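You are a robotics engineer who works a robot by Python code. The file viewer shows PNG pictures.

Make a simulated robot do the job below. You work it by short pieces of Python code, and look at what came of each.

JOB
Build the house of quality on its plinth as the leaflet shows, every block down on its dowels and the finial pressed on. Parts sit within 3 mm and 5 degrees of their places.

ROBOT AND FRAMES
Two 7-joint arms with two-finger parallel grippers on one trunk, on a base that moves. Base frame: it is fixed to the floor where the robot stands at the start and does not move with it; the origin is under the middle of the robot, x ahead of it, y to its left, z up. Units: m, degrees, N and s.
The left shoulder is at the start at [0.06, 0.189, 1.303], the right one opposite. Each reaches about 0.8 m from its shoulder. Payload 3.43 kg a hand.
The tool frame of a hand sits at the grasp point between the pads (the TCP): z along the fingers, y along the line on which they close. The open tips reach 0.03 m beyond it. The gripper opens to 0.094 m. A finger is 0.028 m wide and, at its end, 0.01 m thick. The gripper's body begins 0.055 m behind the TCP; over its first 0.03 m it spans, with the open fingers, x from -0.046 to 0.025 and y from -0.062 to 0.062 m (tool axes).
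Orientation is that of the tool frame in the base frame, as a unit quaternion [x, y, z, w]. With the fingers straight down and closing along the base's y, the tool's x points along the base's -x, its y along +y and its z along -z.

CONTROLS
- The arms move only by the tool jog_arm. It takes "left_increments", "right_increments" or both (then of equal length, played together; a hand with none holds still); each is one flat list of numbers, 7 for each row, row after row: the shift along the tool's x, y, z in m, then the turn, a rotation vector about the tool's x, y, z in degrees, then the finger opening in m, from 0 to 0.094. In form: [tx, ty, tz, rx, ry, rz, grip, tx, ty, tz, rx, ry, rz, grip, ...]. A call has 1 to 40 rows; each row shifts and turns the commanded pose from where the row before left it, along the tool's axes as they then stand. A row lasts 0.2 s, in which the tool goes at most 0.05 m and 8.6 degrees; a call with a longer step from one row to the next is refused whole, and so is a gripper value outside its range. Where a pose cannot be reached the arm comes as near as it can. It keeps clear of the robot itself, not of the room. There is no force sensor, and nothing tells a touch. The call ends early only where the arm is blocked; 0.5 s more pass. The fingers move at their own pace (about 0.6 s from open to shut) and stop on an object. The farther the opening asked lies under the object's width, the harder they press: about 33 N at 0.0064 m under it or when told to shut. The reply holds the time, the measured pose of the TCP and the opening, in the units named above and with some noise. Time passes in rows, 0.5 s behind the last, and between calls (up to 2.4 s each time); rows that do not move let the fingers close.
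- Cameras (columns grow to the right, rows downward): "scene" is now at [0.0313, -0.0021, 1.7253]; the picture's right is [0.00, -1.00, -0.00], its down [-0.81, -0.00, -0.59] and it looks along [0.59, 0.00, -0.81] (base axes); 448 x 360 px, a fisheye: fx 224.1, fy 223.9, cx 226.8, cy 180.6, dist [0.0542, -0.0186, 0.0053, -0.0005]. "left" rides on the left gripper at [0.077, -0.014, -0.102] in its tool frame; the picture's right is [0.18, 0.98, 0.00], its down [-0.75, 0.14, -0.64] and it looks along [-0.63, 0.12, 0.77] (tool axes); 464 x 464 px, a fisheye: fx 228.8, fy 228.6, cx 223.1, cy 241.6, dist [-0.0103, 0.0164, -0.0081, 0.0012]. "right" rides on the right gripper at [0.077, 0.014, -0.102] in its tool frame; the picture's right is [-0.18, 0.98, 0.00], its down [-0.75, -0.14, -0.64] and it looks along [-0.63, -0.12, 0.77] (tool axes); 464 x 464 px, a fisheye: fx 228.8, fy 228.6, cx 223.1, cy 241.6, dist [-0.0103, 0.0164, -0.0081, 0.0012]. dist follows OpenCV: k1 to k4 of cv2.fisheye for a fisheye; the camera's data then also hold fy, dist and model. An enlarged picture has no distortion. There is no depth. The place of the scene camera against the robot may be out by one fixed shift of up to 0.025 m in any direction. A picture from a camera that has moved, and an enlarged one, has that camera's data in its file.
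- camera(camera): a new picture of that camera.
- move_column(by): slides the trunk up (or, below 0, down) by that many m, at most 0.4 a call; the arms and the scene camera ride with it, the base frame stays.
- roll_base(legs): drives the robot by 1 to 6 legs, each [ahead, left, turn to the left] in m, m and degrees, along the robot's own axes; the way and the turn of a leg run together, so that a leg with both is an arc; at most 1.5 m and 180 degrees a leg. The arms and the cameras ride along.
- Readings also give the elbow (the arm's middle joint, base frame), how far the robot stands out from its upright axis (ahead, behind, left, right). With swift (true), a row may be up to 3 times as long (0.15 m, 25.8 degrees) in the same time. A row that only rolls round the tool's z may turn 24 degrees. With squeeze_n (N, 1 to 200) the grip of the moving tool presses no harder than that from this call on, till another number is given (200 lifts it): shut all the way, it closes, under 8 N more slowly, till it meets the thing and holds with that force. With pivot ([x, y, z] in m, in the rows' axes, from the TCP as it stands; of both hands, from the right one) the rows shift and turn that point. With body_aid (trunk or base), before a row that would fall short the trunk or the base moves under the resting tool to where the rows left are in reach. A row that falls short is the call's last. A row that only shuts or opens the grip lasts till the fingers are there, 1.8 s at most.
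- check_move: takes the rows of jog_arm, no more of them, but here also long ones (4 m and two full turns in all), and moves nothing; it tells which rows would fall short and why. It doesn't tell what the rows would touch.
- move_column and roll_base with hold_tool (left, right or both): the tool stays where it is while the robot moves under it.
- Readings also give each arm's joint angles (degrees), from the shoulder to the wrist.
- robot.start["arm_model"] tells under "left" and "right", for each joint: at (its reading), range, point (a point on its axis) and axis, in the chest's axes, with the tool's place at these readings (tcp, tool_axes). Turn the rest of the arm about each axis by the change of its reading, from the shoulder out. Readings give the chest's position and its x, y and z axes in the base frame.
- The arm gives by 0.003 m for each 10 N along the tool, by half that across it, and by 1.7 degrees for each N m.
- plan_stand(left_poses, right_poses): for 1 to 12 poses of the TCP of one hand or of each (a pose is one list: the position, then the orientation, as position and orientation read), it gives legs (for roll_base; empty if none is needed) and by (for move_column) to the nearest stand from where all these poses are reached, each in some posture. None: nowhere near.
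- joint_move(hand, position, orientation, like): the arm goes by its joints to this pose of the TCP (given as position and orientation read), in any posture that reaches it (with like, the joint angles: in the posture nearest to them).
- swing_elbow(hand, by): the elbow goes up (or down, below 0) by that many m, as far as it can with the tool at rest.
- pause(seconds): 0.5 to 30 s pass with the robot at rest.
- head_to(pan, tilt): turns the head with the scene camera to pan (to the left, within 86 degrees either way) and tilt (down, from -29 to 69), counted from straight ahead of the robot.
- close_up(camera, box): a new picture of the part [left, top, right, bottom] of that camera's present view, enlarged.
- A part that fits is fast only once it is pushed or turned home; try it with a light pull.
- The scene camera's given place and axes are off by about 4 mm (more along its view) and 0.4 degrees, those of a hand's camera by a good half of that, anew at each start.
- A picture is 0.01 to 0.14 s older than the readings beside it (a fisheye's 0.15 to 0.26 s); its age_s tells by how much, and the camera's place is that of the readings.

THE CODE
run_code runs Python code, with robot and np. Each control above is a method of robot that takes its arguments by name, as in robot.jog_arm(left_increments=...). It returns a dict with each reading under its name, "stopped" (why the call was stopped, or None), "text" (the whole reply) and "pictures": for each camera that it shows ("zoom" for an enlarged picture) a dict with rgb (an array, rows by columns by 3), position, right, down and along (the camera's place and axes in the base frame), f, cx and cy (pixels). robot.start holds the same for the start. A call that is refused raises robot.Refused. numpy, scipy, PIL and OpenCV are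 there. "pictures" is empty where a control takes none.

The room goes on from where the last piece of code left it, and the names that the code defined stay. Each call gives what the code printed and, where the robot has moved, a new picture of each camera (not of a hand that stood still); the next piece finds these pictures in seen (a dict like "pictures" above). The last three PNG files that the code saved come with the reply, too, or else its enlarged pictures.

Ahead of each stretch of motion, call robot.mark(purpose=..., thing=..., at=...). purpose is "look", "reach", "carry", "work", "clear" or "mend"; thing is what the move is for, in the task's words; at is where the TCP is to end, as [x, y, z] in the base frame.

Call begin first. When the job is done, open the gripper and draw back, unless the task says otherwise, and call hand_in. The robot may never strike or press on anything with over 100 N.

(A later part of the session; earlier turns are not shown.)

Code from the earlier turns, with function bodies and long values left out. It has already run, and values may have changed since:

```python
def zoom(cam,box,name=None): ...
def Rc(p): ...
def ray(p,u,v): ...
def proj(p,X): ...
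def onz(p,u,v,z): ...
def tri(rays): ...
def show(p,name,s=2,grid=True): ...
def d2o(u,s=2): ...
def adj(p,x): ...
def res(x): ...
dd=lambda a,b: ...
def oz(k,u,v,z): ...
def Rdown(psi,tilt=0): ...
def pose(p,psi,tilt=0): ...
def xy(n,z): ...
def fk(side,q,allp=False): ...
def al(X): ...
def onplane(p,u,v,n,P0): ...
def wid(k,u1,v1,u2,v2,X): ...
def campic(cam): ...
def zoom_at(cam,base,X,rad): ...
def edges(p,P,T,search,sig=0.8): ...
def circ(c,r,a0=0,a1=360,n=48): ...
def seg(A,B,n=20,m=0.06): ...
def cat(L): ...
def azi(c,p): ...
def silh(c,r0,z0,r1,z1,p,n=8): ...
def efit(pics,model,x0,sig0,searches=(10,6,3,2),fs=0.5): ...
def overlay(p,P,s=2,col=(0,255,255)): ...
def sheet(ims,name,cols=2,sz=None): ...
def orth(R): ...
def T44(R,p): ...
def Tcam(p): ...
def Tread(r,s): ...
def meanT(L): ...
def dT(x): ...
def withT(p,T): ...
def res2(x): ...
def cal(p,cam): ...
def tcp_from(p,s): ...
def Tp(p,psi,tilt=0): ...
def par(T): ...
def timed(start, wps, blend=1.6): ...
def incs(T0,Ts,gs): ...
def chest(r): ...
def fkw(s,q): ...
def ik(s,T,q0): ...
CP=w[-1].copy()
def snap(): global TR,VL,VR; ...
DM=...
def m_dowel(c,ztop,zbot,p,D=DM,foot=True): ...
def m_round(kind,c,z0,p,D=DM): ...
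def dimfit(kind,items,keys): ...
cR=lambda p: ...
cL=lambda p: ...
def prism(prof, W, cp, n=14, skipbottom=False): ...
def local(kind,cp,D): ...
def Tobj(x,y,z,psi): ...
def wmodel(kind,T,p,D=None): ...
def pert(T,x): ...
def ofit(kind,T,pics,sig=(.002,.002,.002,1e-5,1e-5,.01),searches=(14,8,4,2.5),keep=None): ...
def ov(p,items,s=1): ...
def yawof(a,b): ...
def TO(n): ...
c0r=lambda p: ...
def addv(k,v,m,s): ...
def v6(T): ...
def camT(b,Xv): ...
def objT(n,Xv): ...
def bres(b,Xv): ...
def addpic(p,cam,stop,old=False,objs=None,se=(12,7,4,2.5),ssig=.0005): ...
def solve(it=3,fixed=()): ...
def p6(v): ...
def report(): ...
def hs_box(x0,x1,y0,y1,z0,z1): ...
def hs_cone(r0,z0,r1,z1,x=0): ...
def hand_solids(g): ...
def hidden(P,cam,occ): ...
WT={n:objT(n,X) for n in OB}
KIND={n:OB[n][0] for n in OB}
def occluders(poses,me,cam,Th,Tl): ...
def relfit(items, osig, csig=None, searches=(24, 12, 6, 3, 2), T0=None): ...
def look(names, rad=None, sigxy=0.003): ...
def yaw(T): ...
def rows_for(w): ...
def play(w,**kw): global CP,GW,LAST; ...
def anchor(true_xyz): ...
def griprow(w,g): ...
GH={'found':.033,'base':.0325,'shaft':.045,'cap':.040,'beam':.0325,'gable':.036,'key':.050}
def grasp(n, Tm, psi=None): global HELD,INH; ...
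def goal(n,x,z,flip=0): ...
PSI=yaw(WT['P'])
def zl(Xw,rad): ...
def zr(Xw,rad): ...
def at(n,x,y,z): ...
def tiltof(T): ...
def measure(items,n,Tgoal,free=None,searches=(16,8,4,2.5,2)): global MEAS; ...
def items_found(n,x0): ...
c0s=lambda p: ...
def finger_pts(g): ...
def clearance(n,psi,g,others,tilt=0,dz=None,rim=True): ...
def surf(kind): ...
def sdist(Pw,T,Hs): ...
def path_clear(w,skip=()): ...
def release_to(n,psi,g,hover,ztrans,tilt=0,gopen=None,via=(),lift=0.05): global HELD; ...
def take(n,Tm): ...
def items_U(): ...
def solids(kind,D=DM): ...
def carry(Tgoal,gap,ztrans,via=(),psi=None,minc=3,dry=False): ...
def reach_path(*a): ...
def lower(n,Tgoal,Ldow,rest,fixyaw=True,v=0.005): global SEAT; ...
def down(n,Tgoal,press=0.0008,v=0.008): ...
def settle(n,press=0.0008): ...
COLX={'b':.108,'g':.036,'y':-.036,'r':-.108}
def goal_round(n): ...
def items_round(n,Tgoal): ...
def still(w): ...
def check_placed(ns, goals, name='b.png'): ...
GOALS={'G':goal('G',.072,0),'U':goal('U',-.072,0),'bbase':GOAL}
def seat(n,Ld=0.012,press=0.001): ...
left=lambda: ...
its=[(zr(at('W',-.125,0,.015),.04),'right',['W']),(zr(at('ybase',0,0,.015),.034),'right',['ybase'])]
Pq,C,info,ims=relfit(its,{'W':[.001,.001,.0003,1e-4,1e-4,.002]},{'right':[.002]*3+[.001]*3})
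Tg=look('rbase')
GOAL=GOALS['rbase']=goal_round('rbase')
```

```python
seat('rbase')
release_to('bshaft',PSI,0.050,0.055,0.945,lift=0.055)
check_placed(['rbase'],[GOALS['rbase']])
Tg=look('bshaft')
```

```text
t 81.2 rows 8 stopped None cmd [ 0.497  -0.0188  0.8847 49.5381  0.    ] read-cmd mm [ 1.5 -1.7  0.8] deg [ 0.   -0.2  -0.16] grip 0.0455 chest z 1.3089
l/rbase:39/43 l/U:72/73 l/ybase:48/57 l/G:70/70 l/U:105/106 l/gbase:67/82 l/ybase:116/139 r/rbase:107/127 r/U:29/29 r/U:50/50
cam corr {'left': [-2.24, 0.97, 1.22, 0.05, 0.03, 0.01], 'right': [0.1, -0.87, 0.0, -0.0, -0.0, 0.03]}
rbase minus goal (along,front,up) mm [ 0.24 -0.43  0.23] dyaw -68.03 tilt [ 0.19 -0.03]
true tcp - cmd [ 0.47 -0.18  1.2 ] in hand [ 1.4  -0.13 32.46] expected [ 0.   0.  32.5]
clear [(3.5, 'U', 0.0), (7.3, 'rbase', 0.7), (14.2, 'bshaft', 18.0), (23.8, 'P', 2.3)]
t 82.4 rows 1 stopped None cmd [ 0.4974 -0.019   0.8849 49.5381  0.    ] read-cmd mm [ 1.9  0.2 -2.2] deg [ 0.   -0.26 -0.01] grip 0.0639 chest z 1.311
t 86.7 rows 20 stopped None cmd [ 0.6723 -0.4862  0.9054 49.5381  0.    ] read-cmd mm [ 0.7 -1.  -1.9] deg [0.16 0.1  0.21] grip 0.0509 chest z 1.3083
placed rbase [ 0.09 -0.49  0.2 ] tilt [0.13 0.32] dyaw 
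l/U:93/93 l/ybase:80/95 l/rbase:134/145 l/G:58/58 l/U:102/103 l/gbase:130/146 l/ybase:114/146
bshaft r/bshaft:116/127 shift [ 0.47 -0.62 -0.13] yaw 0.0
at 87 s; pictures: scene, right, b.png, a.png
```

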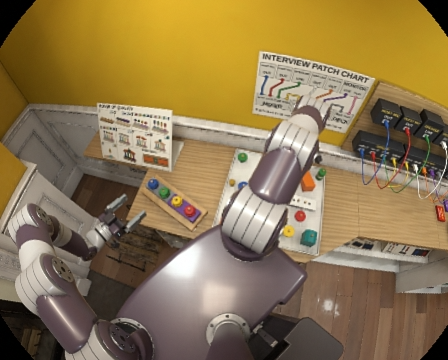

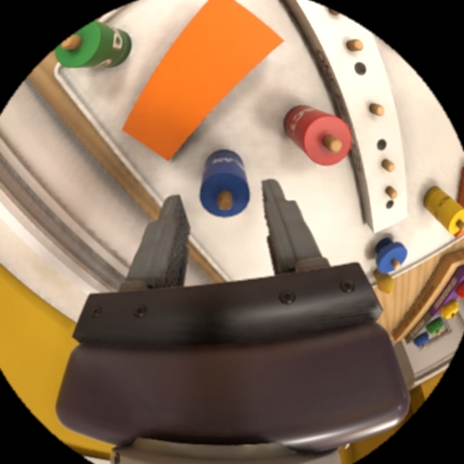

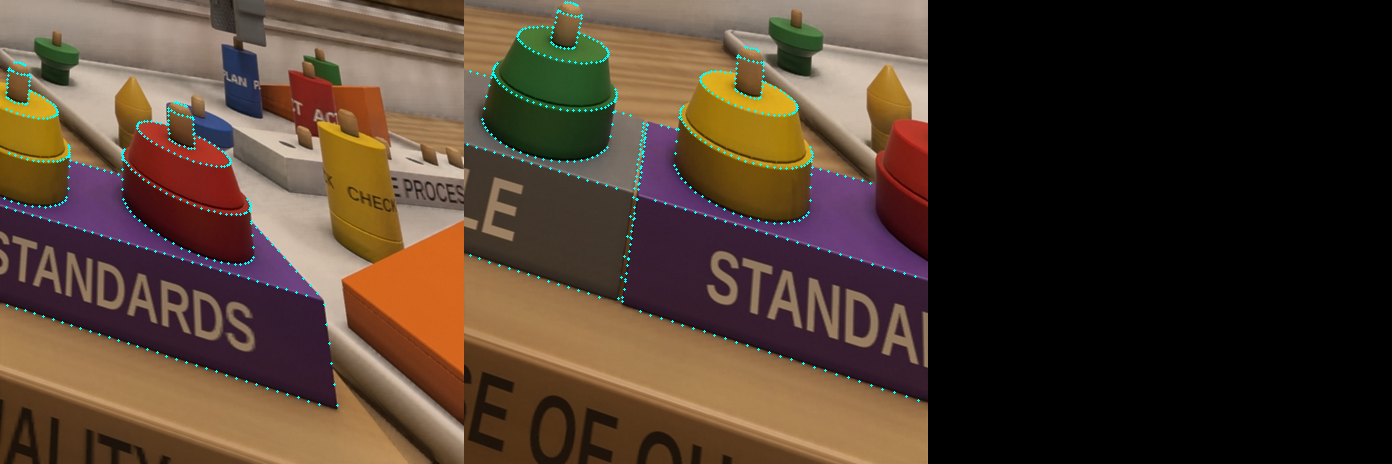

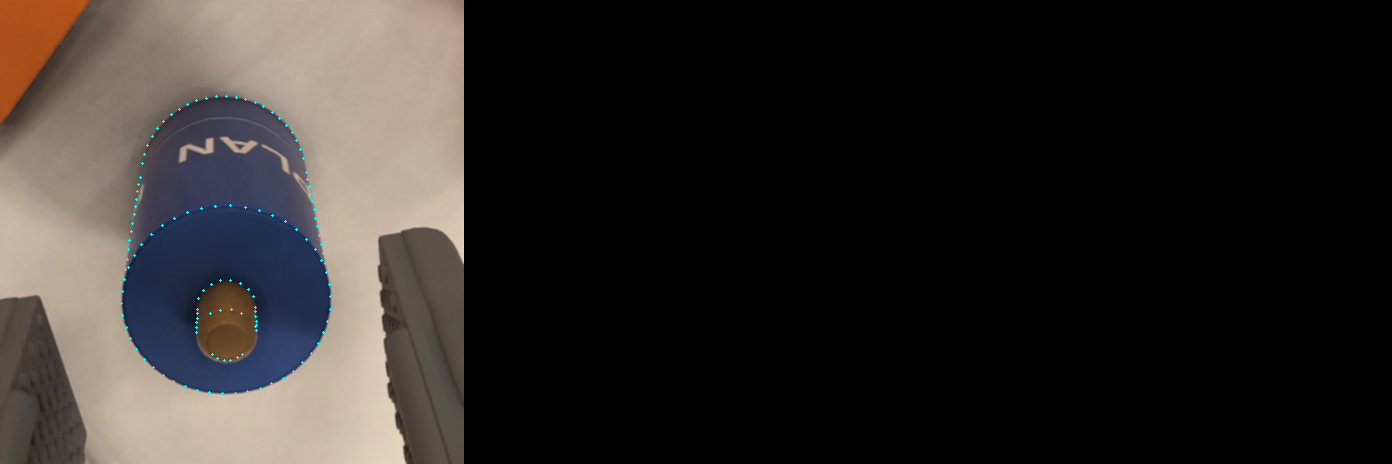

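```python
GABP=[[zr(at('O2',0,0,.03),.07),zr(at('O2',.045,0,.015),.04),zr(at('O2',-.04,0,.04),.04)]]
take('bshaft',Tg)
GOAL=GOALS['bshaft']=goal_round('bshaft')
carry(GOAL,0.012+0.010,0.965)
P=measure(items_round('bshaft',GOAL),'bshaft',GOAL)
```

```text
t 89.3 rows 6 stopped None cmd [ 0.6723 -0.4862  0.8504 49.5381  0.    ] read-cmd mm [ 1.2  0.5 -0.6] deg [0.16 0.1  0.21] grip 0.0346 chest z 1.3083
clear [(9.8, 'bbase', 22.0), (16.5, 'O2', 0.0), (26.6, 'rshaft', 0.0), (30.2, 'gbase', 18.7)]
t 94.8 rows 24 stopped None cmd [ 0.6364  0.1444  0.9444 49.5381  0.    ] read-cmd mm [2.9 0.1 0.5] deg [0.16 0.14 0.31] grip 0.0346 chest z 1.3088
l/bshaft:44/47 l/G:14/16 l/bbase:87/118 l/gbase:26/36 l/G:83/84 l/U:71/72 l/gbase:119/145 l/ybase:90/123 r/bshaft:78/83 r/G:16/18 r/bbase:35/45 r/G:52/52 r/gbase:114/119
cam corr {'left': [-2.04, 1.46, 0.81, 0.01, 0.02, 0.04], 'right': [0.17, 1.84, 1.03, 0.01, 0.01, 0.11]}
bshaft minus goal (along,front,up) mm [ 1.2   0.87 24.66] dyaw -49.7 tilt [ 0.26 -0.29]
true tcp - cmd [0.5  1.92 1.37] in hand [ 0.53 -0.15 43.71] expected [ 0.  0. 45.]
at 95 s; pictures: scene, right, a.png
```

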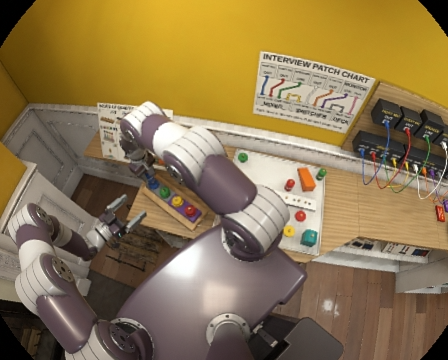

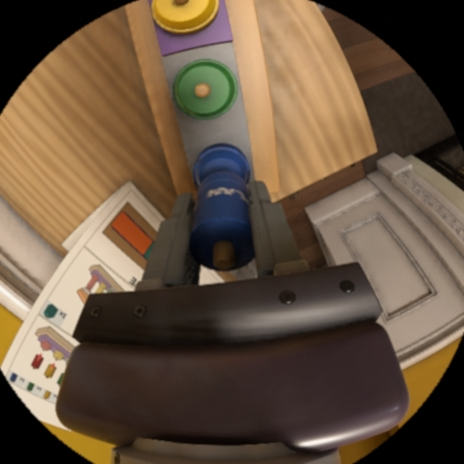

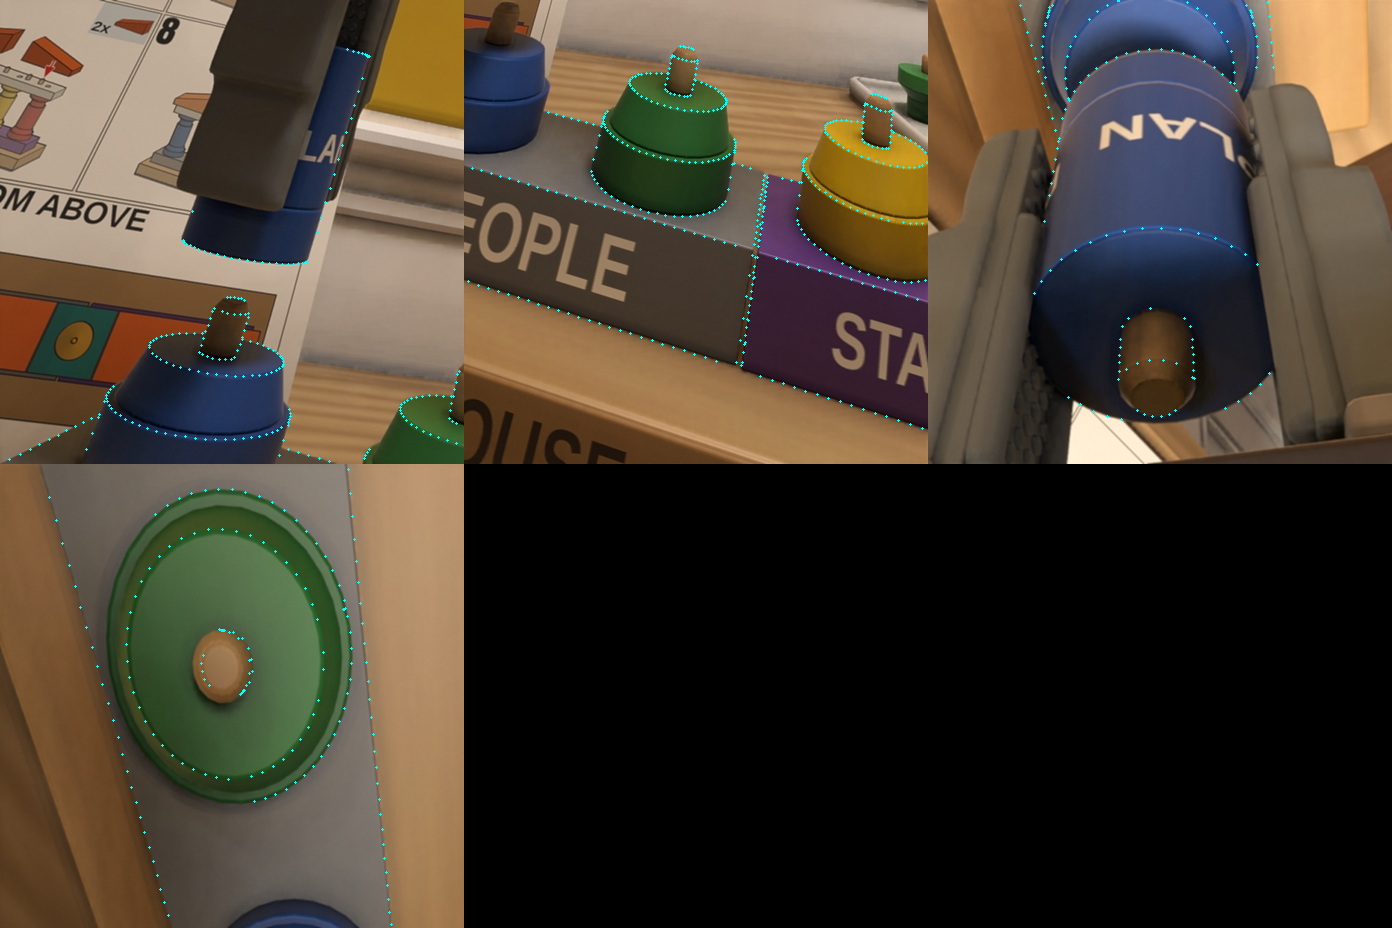

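```python
seat('bshaft')
for psi,ti in[(49.5,0),(20,10),(20,15),(0,10),(0,15),(-20,8),(-20,12),(-45,8),(-45,12)]:
    Ts=[Tp(CP[:3]+[0,0,.06],CP[3],0),Tp([.6,-.25,.99],(psi+49.5)/2,ti/2),Tp(at('gshaft',0,0,.115),psi,ti),Tp(at('gshaft',0,0,.045),psi,ti)]
    print(psi,ti,clearance('gshaft',psi,.05,left(),ti),robot.check_move(right_increments=incs(Tp(CP[:3],CP[3],CP[4]),Ts,[.05]*4))['text'][:160], ik('right',Ts[-1],np.array([90,80,10,40,0,45,-30.]))[0].round(0))
```

```text
t 96.7 rows 9 stopped None cmd [ 0.6367  0.1448  0.9201 49.5381  0.    ] read-cmd mm [ 0.6 -1.1  0.4] deg [0.16 0.05 0.1 ] grip 0.0346 chest z 1.3089
l/bshaft:41/49 l/G:36/36 l/bbase:82/87 l/gbase:33/54 l/G:82/84 l/U:72/72 l/gbase:121/146 l/ybase:88/124 r/bshaft:72/83 r/G:10/11 r/bbase:35/46 r/G:52/52 r/gbase:106/118
cam corr {'left': [-2.31, 1.4, 1.07, 0.03, 0.02, 0.02], 'right': [1.08, 1.31, 0.01, 0.0, -0.0, -0.01]}
bshaft minus goal (along,front,up) mm [-0.42 -0.46 -0.01] dyaw -49.7 tilt [ 0.06 -0.08]
true tcp - cmd [-0.27 -0.78  1.08] in hand [ 0.2 -0.3 43.8] expected [ 0.  0. 45.]
49.5 0 (5.4, 'rim') right hand would fall short: row 4 (row 4: joint 6 at its end (1 is at the shoulder); short by 0.059 m and 0.0 degrees; the last pose is in reach with the trunk [  90.  112.  -12.   26.    0.   52. -100.]
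20 10 (3.4, 'rim') right hand would fall short: row 4 (row 4: joint 6 at its end (1 is at the shoulder); short by 0.023 m and 0.0 degrees; the last pose is in reach with the trunk [ 94. 113. -12.  24.  12.  52. -81.]
20 15 (2.8, 'rim') right hand would fall short: row 4 (row 4: joint 6 at its end (1 is at the shoulder); short by 0.017 m and 0.0 degrees; the last pose is in reach with the trunk [ 96. 113. -12.  24.  18.  52. -86.]
0 10 (3.4, 'rim') every row is in reach [ 93. 106.  -2.  23.  11.  47. -60.]
0 15 (2.8, 'rim') every row is in reach [ 95.  98.   8.  26.  19.  41. -68.]
-20 8 (3.8, 'rim') every row is in reach [ 92. 102.   1.  26.   6.  44. -36.]
-20 12 (3.2, 'rim') every row is in reach [ 93.  95.   9.  30.  11.  36. -41.]
-45 8 (3.8, 'rim') every row is in reach [91. 99.  4. 28.  1. 41. -7.]
-45 12 (3.2, 'rim') every row is in reach [91. 93. 11. 34.  2. 31. -8.]
at 97 s; pictures: scene, right, a.png
```

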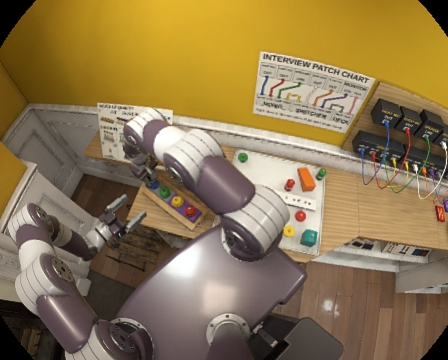

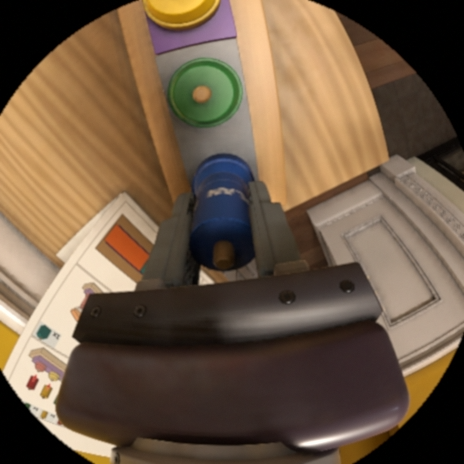

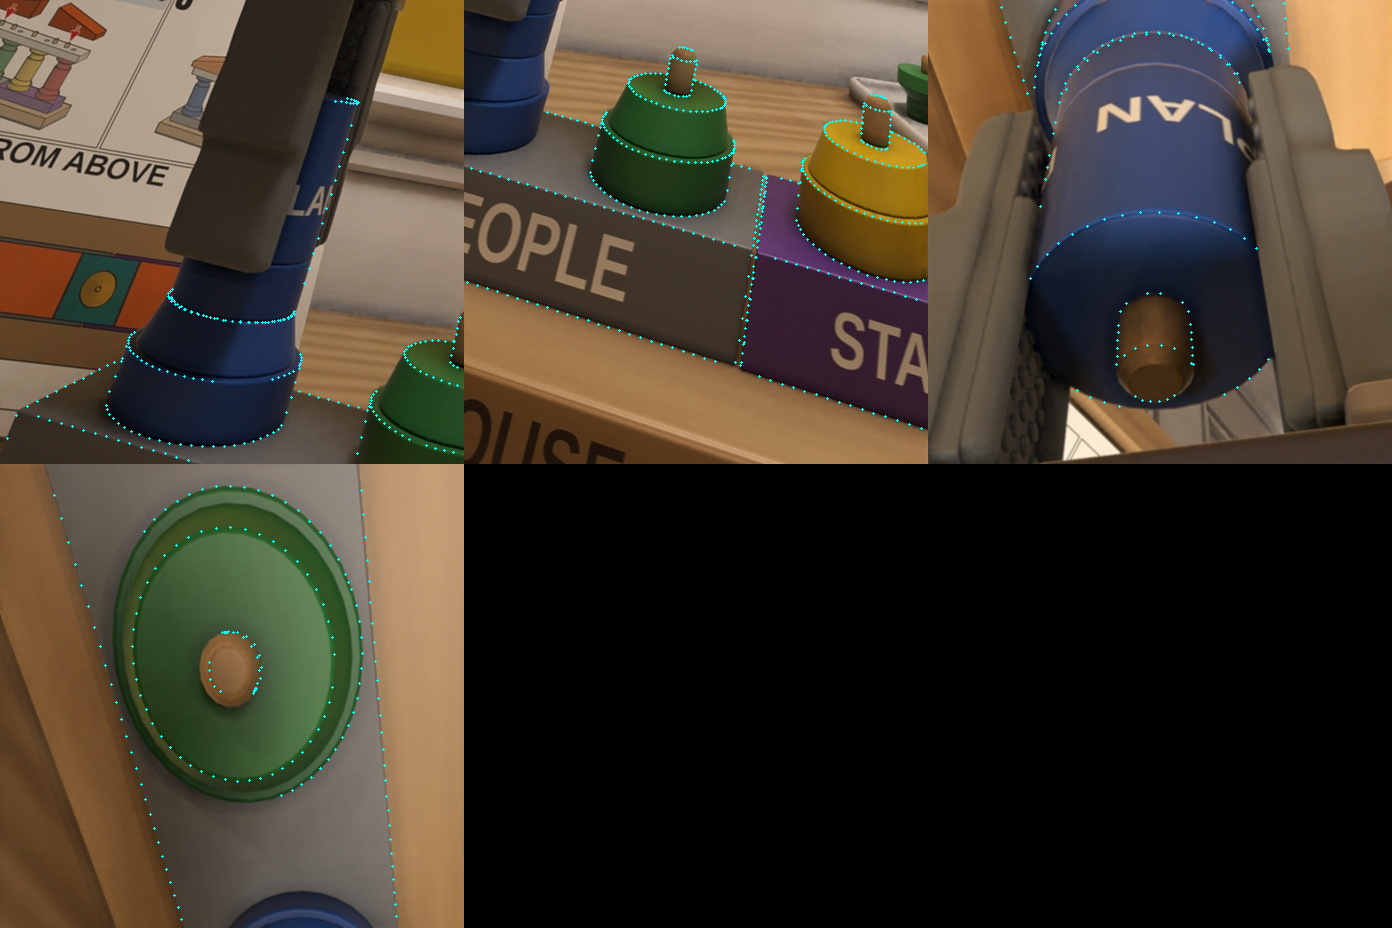

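```python
GH['shaft']=0.047
release_to('gshaft',-20,0.050,0.058,0.975,tilt=10,lift=0.065)
check_placed(['bshaft'],[GOALS['bshaft']])
Tg=look('gshaft')
GABP.append([zr(at('O2',0,0,.03),.07),zr(at('O2',.045,0,.015),.04),zr(at('O2',-.04,0,.04),.04)])
```

```text
clear [(5.7, 'bshaft', 2.7), (12.8, 'bbase', 0.0), (16.9, 'gshaft', 24.0), (26.9, 'P', 0.0)]
t 97.3 rows 1 stopped None cmd [ 0.6365  0.144   0.9202 49.5381  0.    ] read-cmd mm [ 0.6 -1.4 -1.5] deg [ 0.16 -0.06  0.15] grip 0.0517 chest z 1.3087
t 103.6 rows 27 stopped None cmd [  0.6376  -0.6342   0.9104 -20.      10.    ] read-cmd mm [ 0.3 -1.2 -0.6] deg [ 0.22  0.02 -0.  ] grip 0.0505 chest z 1.3096
placed bshaft [-0.51 -0.06  0.19] tilt [-0.07  0.12] dyaw 
l/G:53/53 l/bbase:75/89 l/gbase:45/60 l/bshaft:116/125 l/G:86/87 l/U:73/73 l/gbase:133/146 l/ybase:98/130
gshaft r/gshaft:111/127 shift [0.63 0.83 0.21] yaw 0.0
at 104 s; pictures: scene, right, b.png, a.png
```

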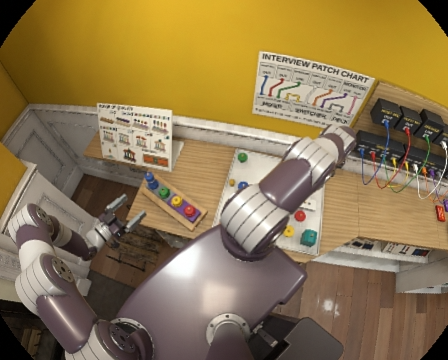

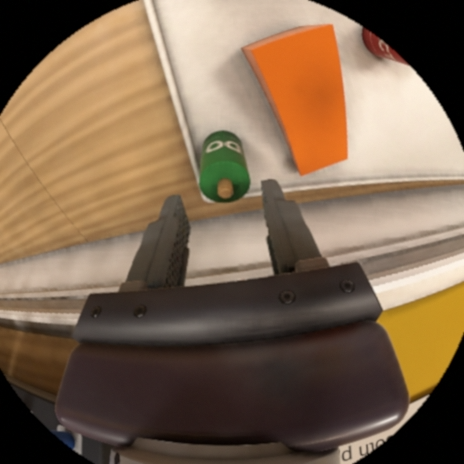

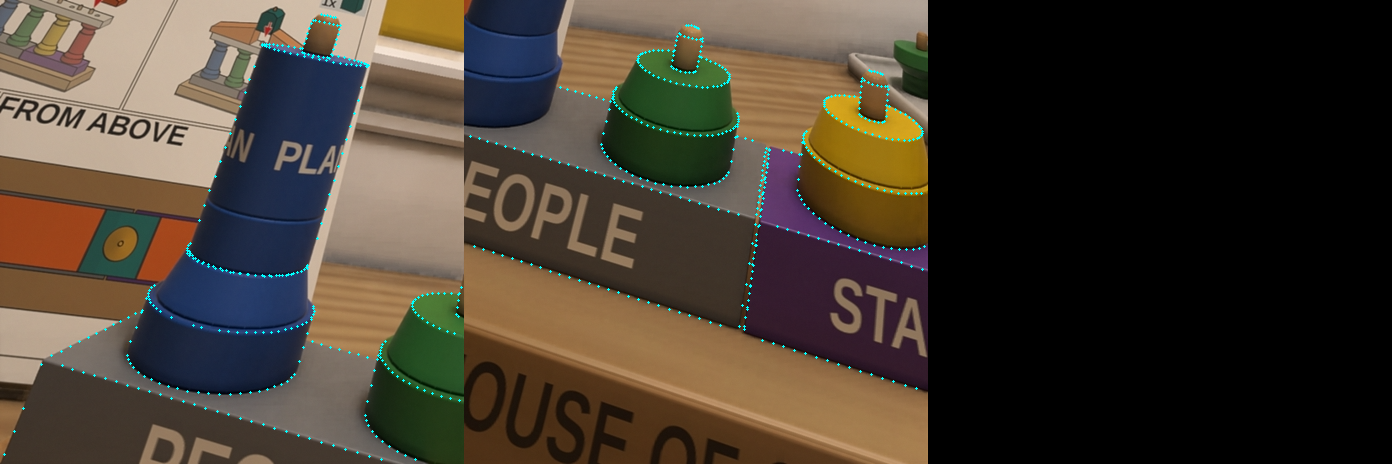

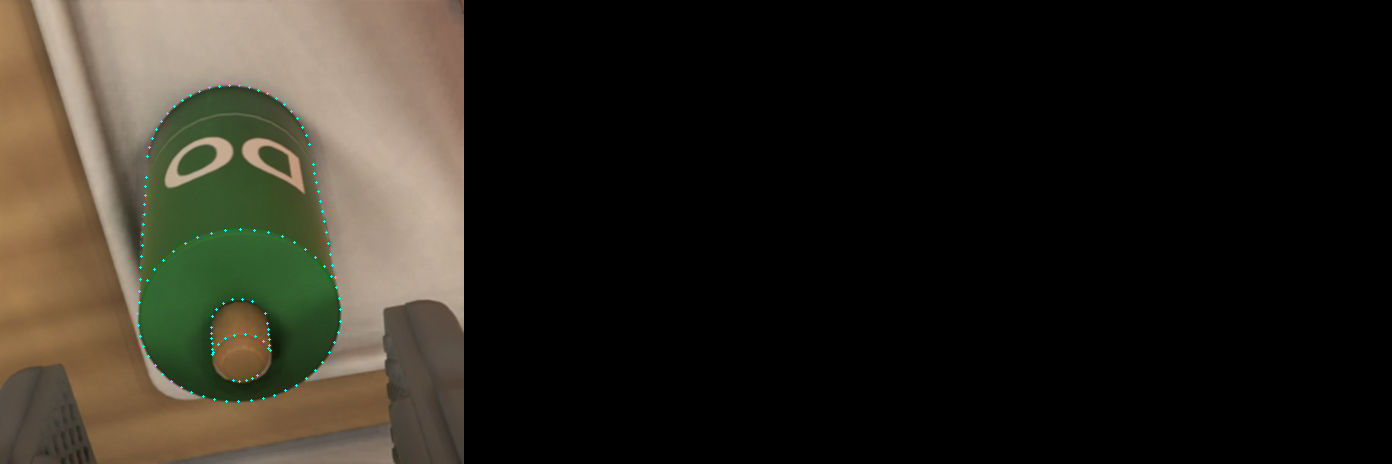

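```python
take('gshaft',Tg)
GOAL=GOALS['gshaft']=goal_round('gshaft')
carry(GOAL,0.012+0.010,0.965)
P=measure(items_round('gshaft',GOAL),'gshaft',GOAL)
```

```text
t 105.4 rows 6 stopped None cmd [  0.6376  -0.6342   0.8524 -20.      10.    ] read-cmd mm [ 3.9 -0.2 -1.7] deg [ 0.23 -0.11  0.09] grip 0.035 chest z 1.3096
clear [(9.8, 'gbase', 24.0), (17.0, 'O2', 0.0), (28.8, 'ybase', 20.7), (32.9, 'bbase', 24.0)]
t 110.9 rows 26 stopped None cmd [ 0.5894  0.09    0.9463 49.5381 10.    ] read-cmd mm [2.5 2.2 0.7] deg [ 0.08  0.32 -0.09] grip 0.035 chest z 1.31
l/gshaft:41/43 l/G:8/8 l/bbase:23/26 l/gbase:88/105 l/ybase:10/17 l/bshaft:77/84 l/G:31/31 l/U:136/137 l/ybase:114/146 l/rbase:117/145 r/gshaft:81/84 r/G:18/18 r/gbase:21/27 r/G:27/29 r/U:47/51 r/ybase:125/136
cam corr {'left': [-1.69, 1.26, 0.74, -0.0, 0.05, 0.05], 'right': [-0.02, 0.47, 0.58, 0.05, 0.04, 0.09]}
gshaft minus goal (along,front,up) mm [ 1.81  0.53 23.43] dyaw 19.83 tilt [ 0.13 -0.11]
true tcp - cmd [0.91 2.04 1.44] in hand [ 8.65 -0.16 46.21] expected [ 8.16  0.   46.29]
at 111 s; pictures: scene, right, a.png
```

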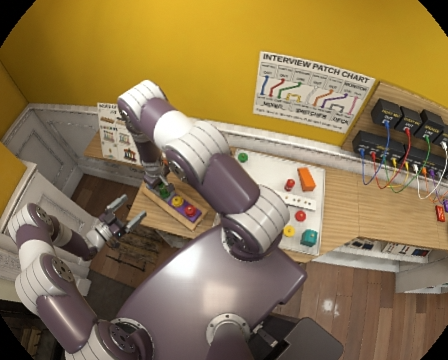

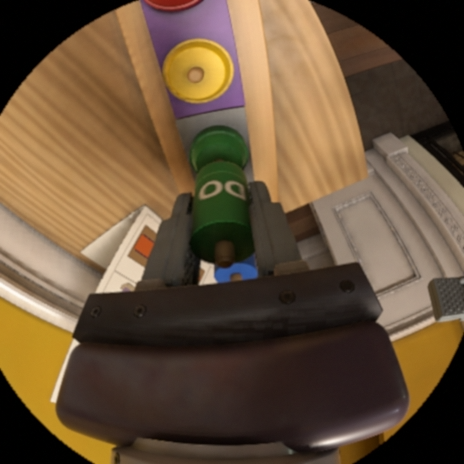

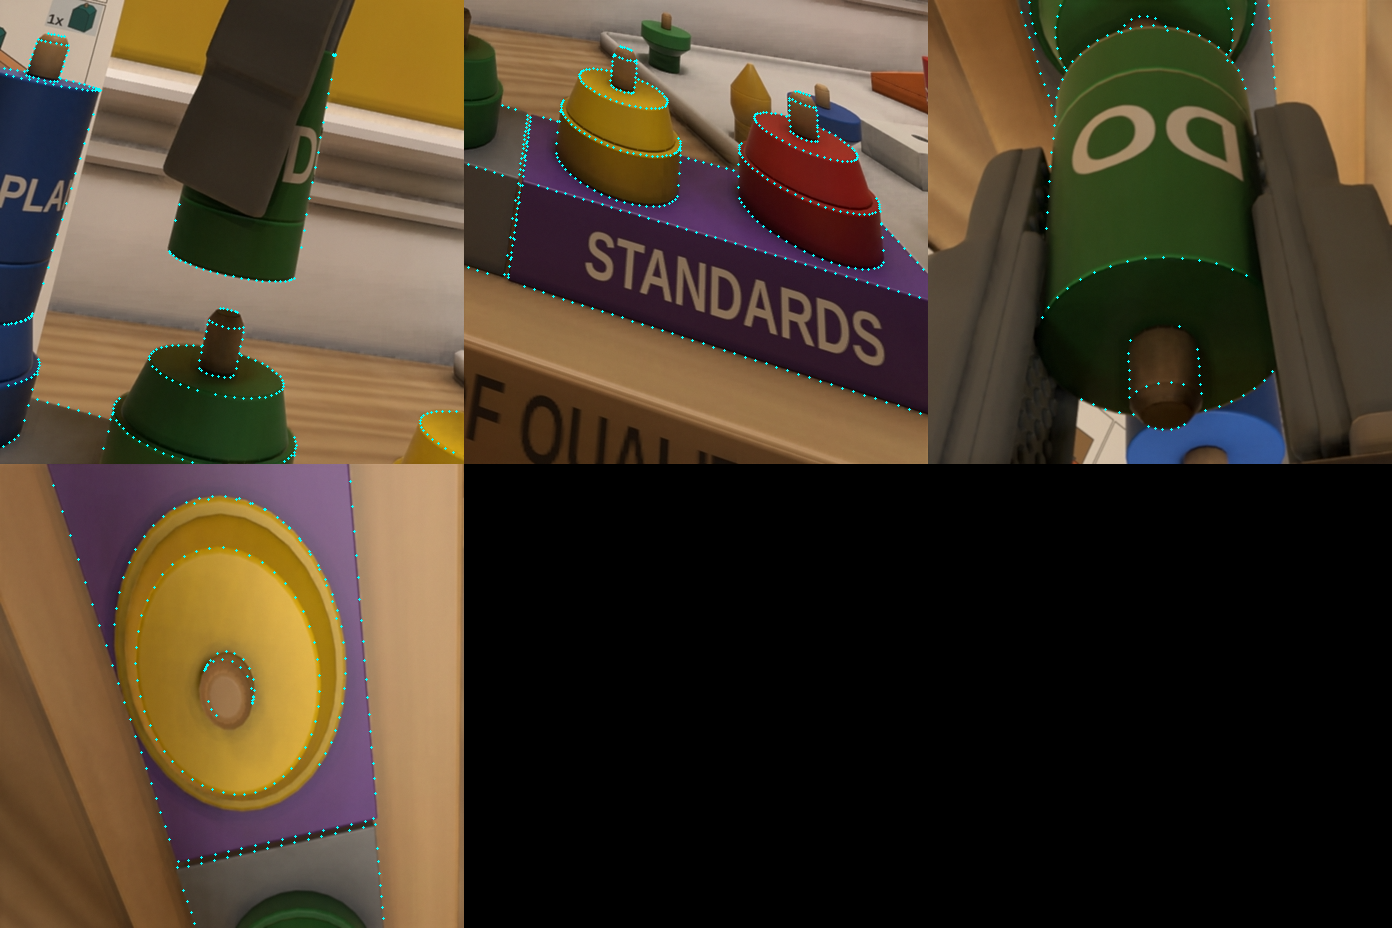

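```python
seat('gshaft')
release_to('yshaft',PSI,0.050,0.055,0.975,lift=0.07,gopen=0.056)
check_placed(['gshaft'],[GOALS['gshaft']])
Tg=look('yshaft')
GABP1=[[zr(at('O1',0,0,.03),.07),zr(at('O1',.045,0,.015),.04),zr(at('O1',-.04,0,.04),.04)]]
```

```text
t 112.5 rows 8 stopped None cmd [ 0.5895  0.0903  0.9233 49.5381 10.    ] read-cmd mm [-0.4 -0.7  0.5] deg [ 0.08  0.32 -0.09] grip 0.035 chest z 1.3101
l/gshaft:38/40 l/G:28/28 l/U:12/12 l/bbase:30/33 l/gbase:60/77 l/ybase:24/34 l/bshaft:74/80 l/G:31/31 l/U:137/138 l/ybase:115/146 l/rbase:111/145 r/gshaft:80/85 r/G:13/15 r/gbase:42/51 r/G:29/31 r/U:51/51 r/ybase:121/132
cam corr {'left': [-1.76, 1.19, 1.04, 0.02, 0.06, 0.02], 'right': [-0.39, 0.88, 0.42, 0.06, 0.06, 0.03]}
gshaft minus goal (along,front,up) mm [-0.86  0.25  0.16] dyaw 19.83 tilt [ 0.25 -0.05]
true tcp - cmd [-0.79 -0.48  1.28] in hand [ 8.66 -0.13 46.33] expected [ 8.16  0.   46.29]
clear [(9.6, 'gshaft', 2.7), (15.3, 'gbase', 0.0), (16.2, 'yshaft', 16.0), (27.5, 'O1', 15.7)]
t 114.0 rows 1 stopped None cmd [ 0.5887  0.0899  0.9236 49.5381 10.    ] read-cmd mm [ 1.7 -2.1 -0.9] deg [ 0.08  0.17 -0.15] grip 0.056 chest z 1.31
t 118.3 rows 18 stopped None cmd [ 0.5079 -0.265   0.9074 49.5381  0.    ] read-cmd mm [ 2.  -1.5  0.1] deg [-0.25  0.21 -0.1 ] grip 0.0503 chest z 1.308
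placed gshaft [-0.6   0.59  0.4 ] tilt [-0.01  0.15] dyaw 
l/G:49/50 l/U:16/22 l/bbase:35/40 l/gbase:74/92 l/ybase:32/44 l/bshaft:41/45 l/gshaft:117/124 l/G:33/33 l/U:142/142 l/ybase:138/146 l/rbase:115/145
yshaft r/yshaft:123/129 shift [ 0.71  1.35 -0.69] yaw -0.0
at 118 s; pictures: scene, right, b.png, a.png
```

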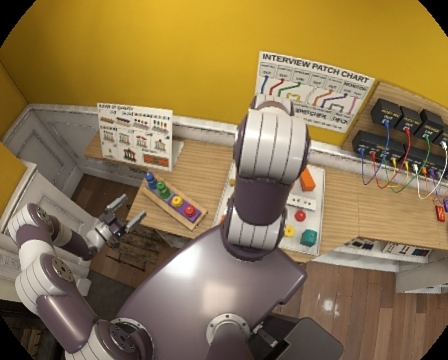

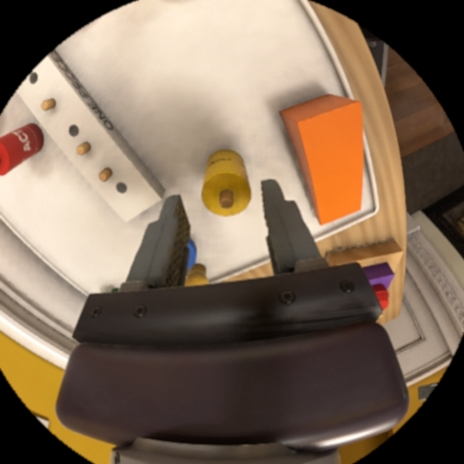

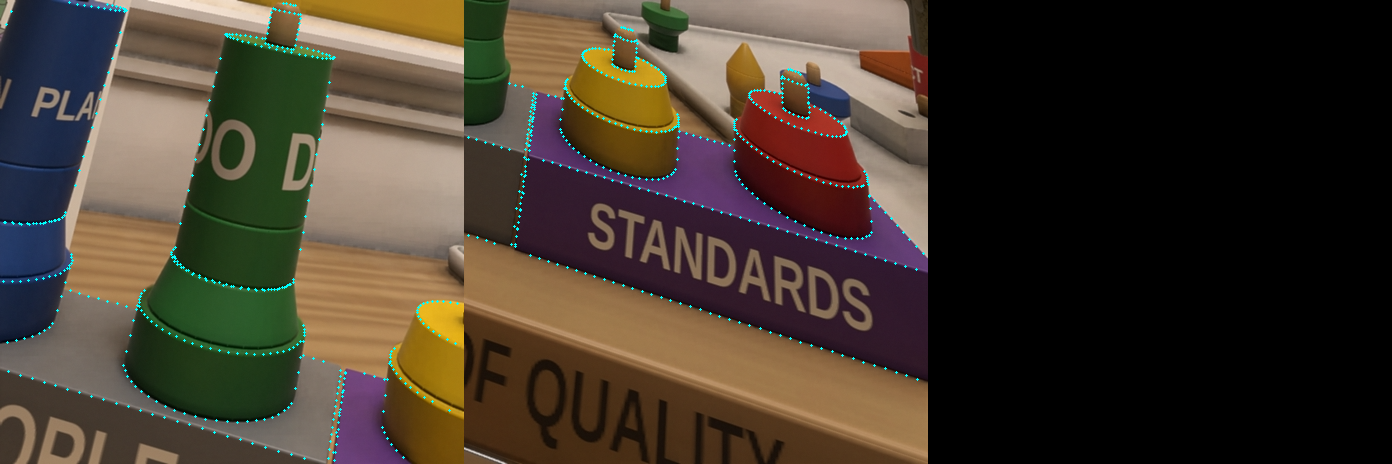

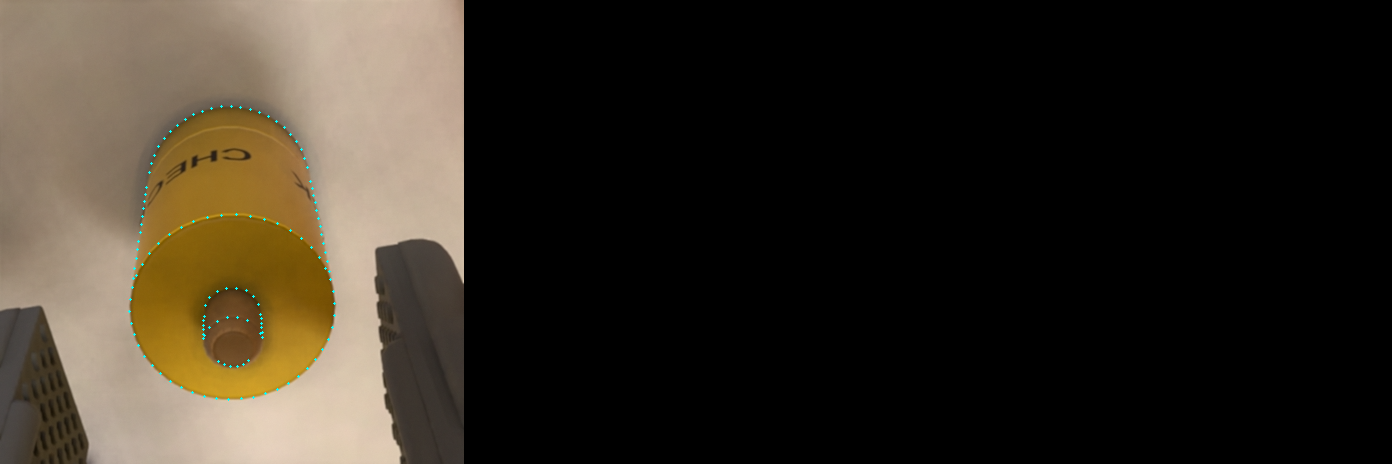

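```python
def goal_round(n):
    c=n[0];k=KIND[n];below=c+('base' if k=='shaft' else 'shaft')
    p=WT[below][:3,3]+[0,0,DM['bH'] if k=='shaft' else DM['sH']];d=goal(n,COLX[c],0)[:2,3]-p[:2]
    p[:2]+=d*min(1,0.0003/np.linalg.norm(d));return Tobj(*p,PSI)
take('yshaft',Tg)
GOAL=GOALS['yshaft']=goal_round('yshaft')
carry(GOAL,0.012+0.010,0.965)
P=measure(items_round('yshaft',GOAL),'yshaft',GOAL)
```

```text
t 120.1 rows 6 stopped None cmd [ 0.5079 -0.265   0.8524 49.5381  0.    ] read-cmd mm [ 1.2  0.6 -0.5] deg [-0.25  0.15  0.06] grip 0.0348 chest z 1.308
clear [(9.8, 'ybase', 14.0), (20.2, 'bcap', 0.7), (25.4, 'W', 0.0), (27.6, 'O1', 0.0)]
t 124.4 rows 16 stopped None cmd [ 0.5431  0.0346  0.9462 49.5381  0.    ] read-cmd mm [0.1 1.3 0.5] deg [-0.25  0.15  0.06] grip 0.0348 chest z 1.3119
l/yshaft:41/44 l/G:12/12 l/U:15/15 l/gbase:12/14 l/ybase:102/108 l/rbase:32/40 l/gshaft:44/48 l/G:121/121 l/U:52/52 l/bbase:79/94 l/gbase:74/92 l/bshaft:30/33 l/gshaft:38/40 r/yshaft:84/88 r/U:15/17 r/ybase:36/45 r/U:53/53 r/rbase:115/120
cam corr {'left': [-1.99, 1.46, 0.84, 0.07, -0.03, 0.01], 'right': [0.4, -0.69, 0.03, 0.02, 0.05, -0.03]}
yshaft minus goal (along,front,up) mm [ 1.07  1.4  22.89] dyaw -49.54 tilt [ 0.26 -0.15]
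true tcp - cmd [0.36 2.63 0.84] in hand [ 1.33 -0.19 46.95] expected [ 0.  0. 47.]
at 124 s; pictures: scene, right, a.png
```

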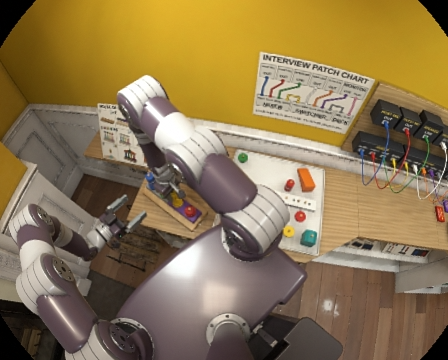

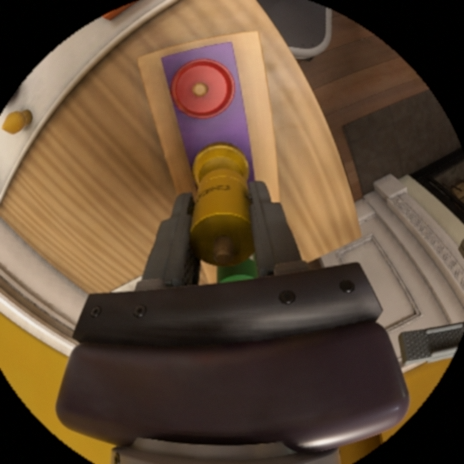

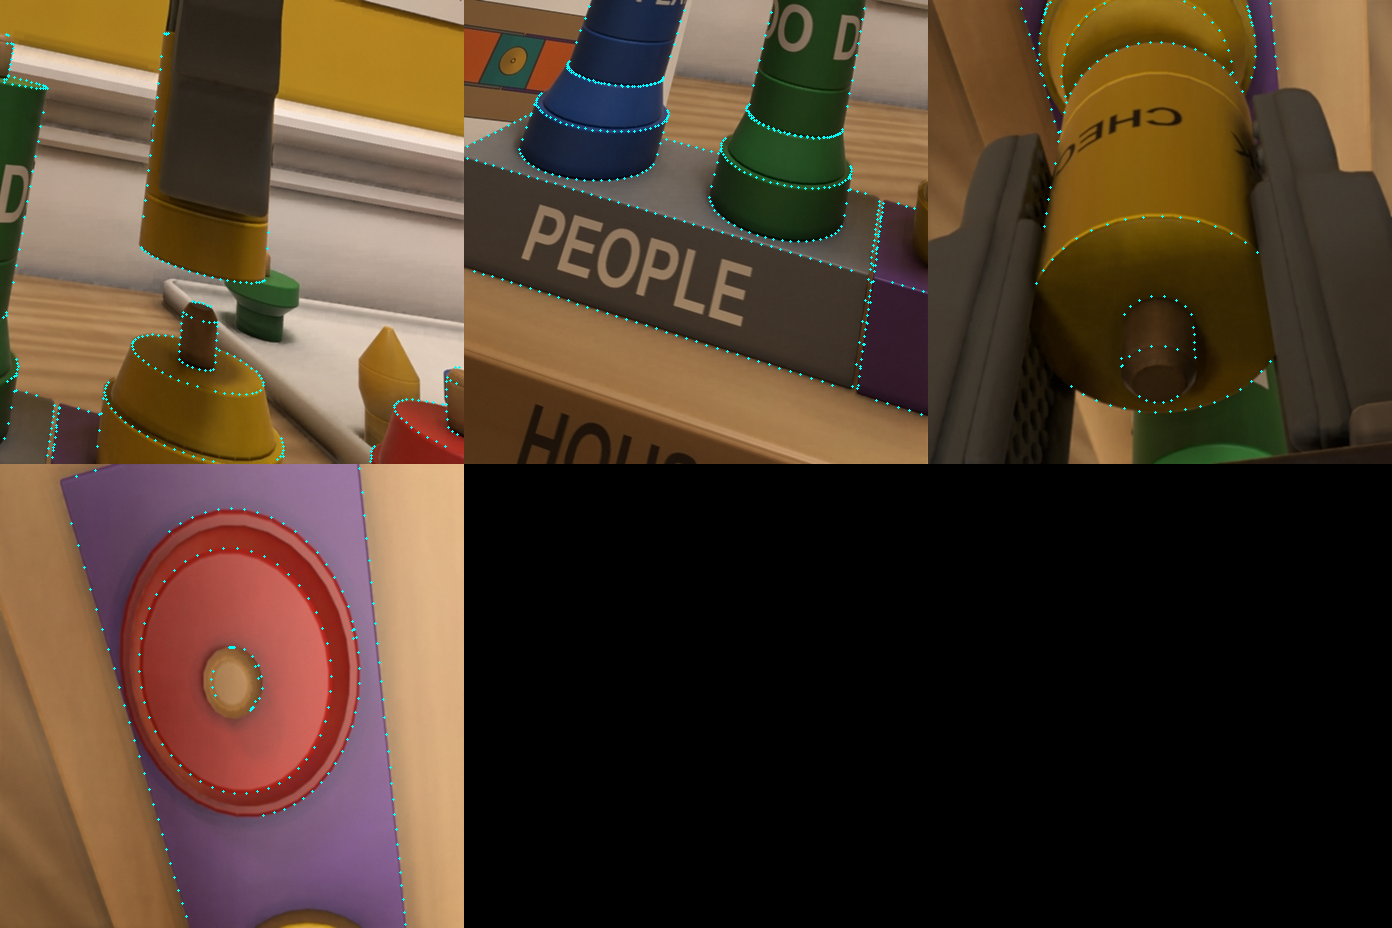

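```python
seat('yshaft')
cl={p:clearance('rshaft',p,.048,left()) for p in range(-10,55,5)};print(cl)
psi=max(p for p in cl if cl[p][0]>=7)
release_to('rshaft',psi,0.048,0.055,0.975,lift=0.068)
check_placed(['yshaft'],[GOALS['yshaft']])
Tg=look('rshaft')
GABP.append([zr(at('O2',0,0,.03),.07),zr(at('O2',.045,0,.015),.04),zr(at('O2',-.04,0,.04),.04)])
```

```text
t 126.1 rows 8 stopped None cmd [ 0.5438  0.0355  0.9232 49.5381  0.    ] read-cmd mm [ 0.2 -1.   0.8] deg [-0.25  0.21 -0.1 ] grip 0.0348 chest z 1.3122
l/yshaft:37/44 l/G:21/21 l/U:38/39 l/gbase:19/21 l/ybase:60/79 l/rbase:53/60 l/gshaft:45/49 l/G:121/121 l/U:52/52 l/bbase:75/93 l/gbase:79/93 l/bshaft:31/33 l/gshaft:39/40 r/yshaft:88/95 r/G:3/3 r/U:13/13 r/ybase:22/44 r/U:53/53 r/rbase:112/119
cam corr {'left': [-2.22, 1.56, 1.14, 0.03, 0.02, 0.01], 'right': [0.47, -0.42, 0.29, -0.01, 0.06, 0.01]}
yshaft minus goal (along,front,up) mm [-0.71  0.42  0.13] dyaw -49.54 tilt [ 0.07 -0.17]
true tcp - cmd [-0.9  -0.5   1.11] in hand [ 1.04 -0.07 46.92] expected [ 0.  0. 47.]
{-10: (17.6, 'W'), -5: (14.9, 'W'), 0: (12.5, 'W'), 5: (10.2, 'W'), 10: (8.1, 'W'), 15: (6.8, 'W'), 20: (5.3, 'W'), 25: (4.0, 'W'), 30: (2.9, 'W'), 35: (2.1, 'W'), 40: (1.6, 'W'), 45: (1.4, 'W'), 50: (1.4, 'W')}
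clear [(6.0, 'yshaft', 2.7), (16.1, 'ybase', 0.0), (16.2, 'rshaft', 19.0), (30.0, 'P', 0.0)]
t 126.7 rows 1 stopped None cmd [ 0.5429  0.035   0.9233 49.5381  0.    ] read-cmd mm [ 0.7  0.2 -2.5] deg [-0.15  0.05  0.1 ] grip 0.052 chest z 1.3121
t 131.0 rows 21 stopped None cmd [ 0.5944 -0.4616  0.9074 10.      0.    ] read-cmd mm [ 1.8 -0.2 -1.4] deg [-0.02 -0.09  0.24] grip 0.0482 chest z 1.312
placed yshaft [-0.62  0.61  0.42] tilt [0.1  0.42] dyaw 
l/G:25/25 l/U:60/65 l/gbase:23/26 l/ybase:47/75 l/rbase:75/90 l/gshaft:37/39 l/yshaft:123/126 l/G:126/126 l/U:50/54 l/bbase:78/94 l/gbase:81/93 l/bshaft:27/29 l/gshaft:37/37
rshaft r/rshaft:109/129 shift [ 1.65  0.57 -0.65] yaw 0.0
at 131 s; pictures: scene, right, b.png, a.png
```

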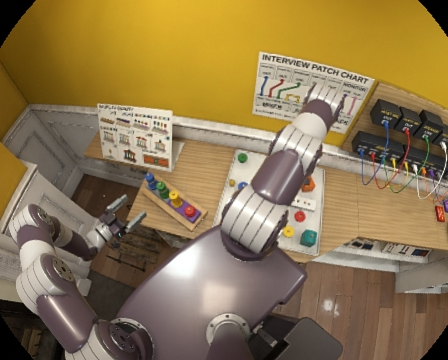

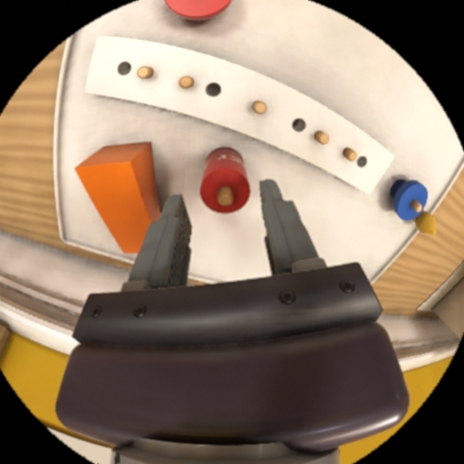

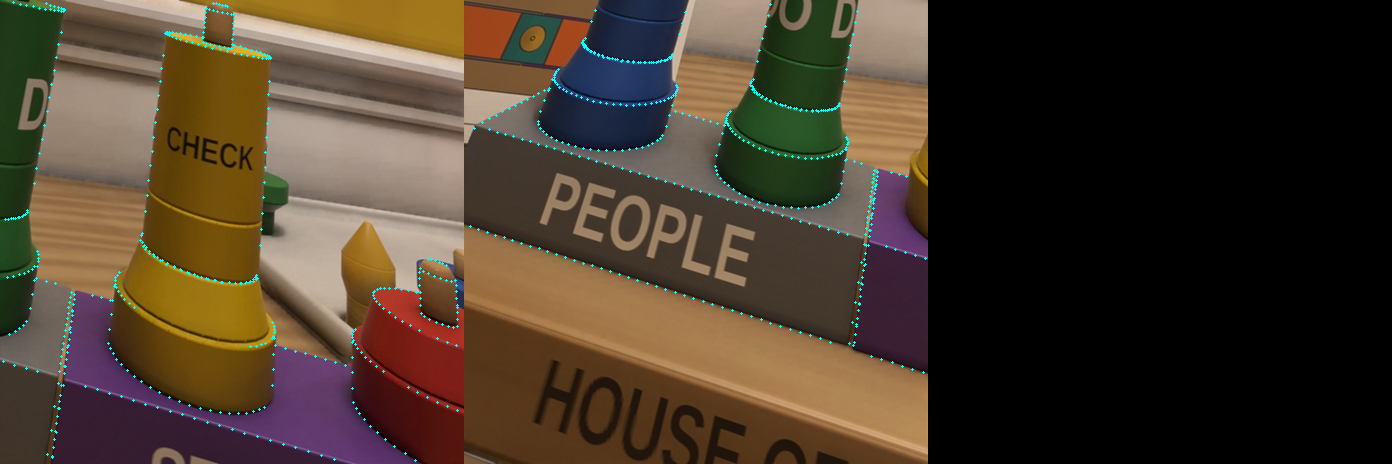

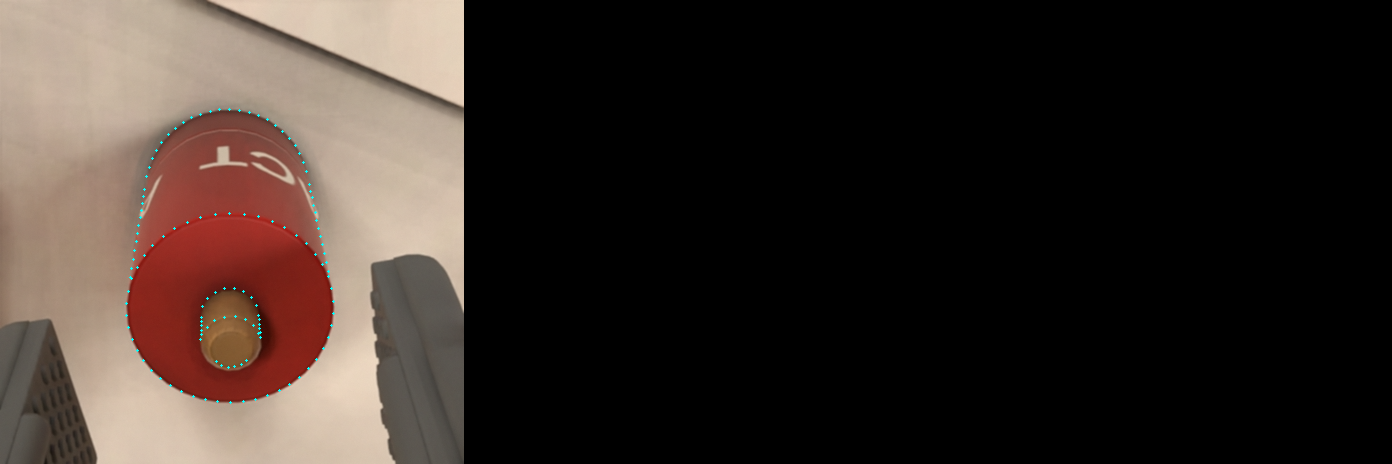

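```python
BEAMP=[zr(at('W',x,0,.022),.042) for x in(-.10,-.05,0,.05,.10)]
take('rshaft',Tg)
GOAL=GOALS['rshaft']=goal_round('rshaft')
carry(GOAL,0.012+0.010,0.96)
P=measure(items_round('rshaft',GOAL),'rshaft',GOAL)
```

```text
t 132.8 rows 6 stopped None cmd [ 0.5944 -0.4616  0.8524 10.      0.    ] read-cmd mm [ 0.   0.6 -2.1] deg [-0.13  0.35  0.08] grip 0.0345 chest z 1.312
clear [(9.8, 'rbase', 17.0), (11.1, 'W', 0.0), (31.0, 'O2', 0.0), (33.1, 'ybase', 17.0)]
t 136.8 rows 19 stopped None cmd [ 0.4963 -0.0201  0.9463 49.5381  0.    ] read-cmd mm [ 0.6 -1.1 -0.6] deg [-0.15  0.05  0.1 ] grip 0.0345 chest z 1.3116
l/rshaft:37/47 l/U:23/24 l/ybase:13/28 l/rbase:99/124 l/yshaft:43/43 l/G:53/53 l/U:98/102 l/gbase:82/92 l/ybase:56/79 l/gshaft:30/32 l/yshaft:39/39 r/rshaft:82/85 r/U:16/17 r/rbase:46/53 r/U:69/70 r/rbase:72/90
cam corr {'left': [-1.68, 1.4, 0.97, 0.03, 0.04, 0.03], 'right': [0.86, -0.41, 0.93, 0.04, 0.03, -0.01]}
rshaft minus goal (along,front,up) mm [-0.06  0.42 23.22] dyaw -10.04 tilt [ 0.24 -0.32]
true tcp - cmd [-0.53 -0.09 -0.24] in hand [-0.21 -0.2  45.54] expected [ 0. -0. 47.]
at 137 s; pictures: scene, right, a.png
```

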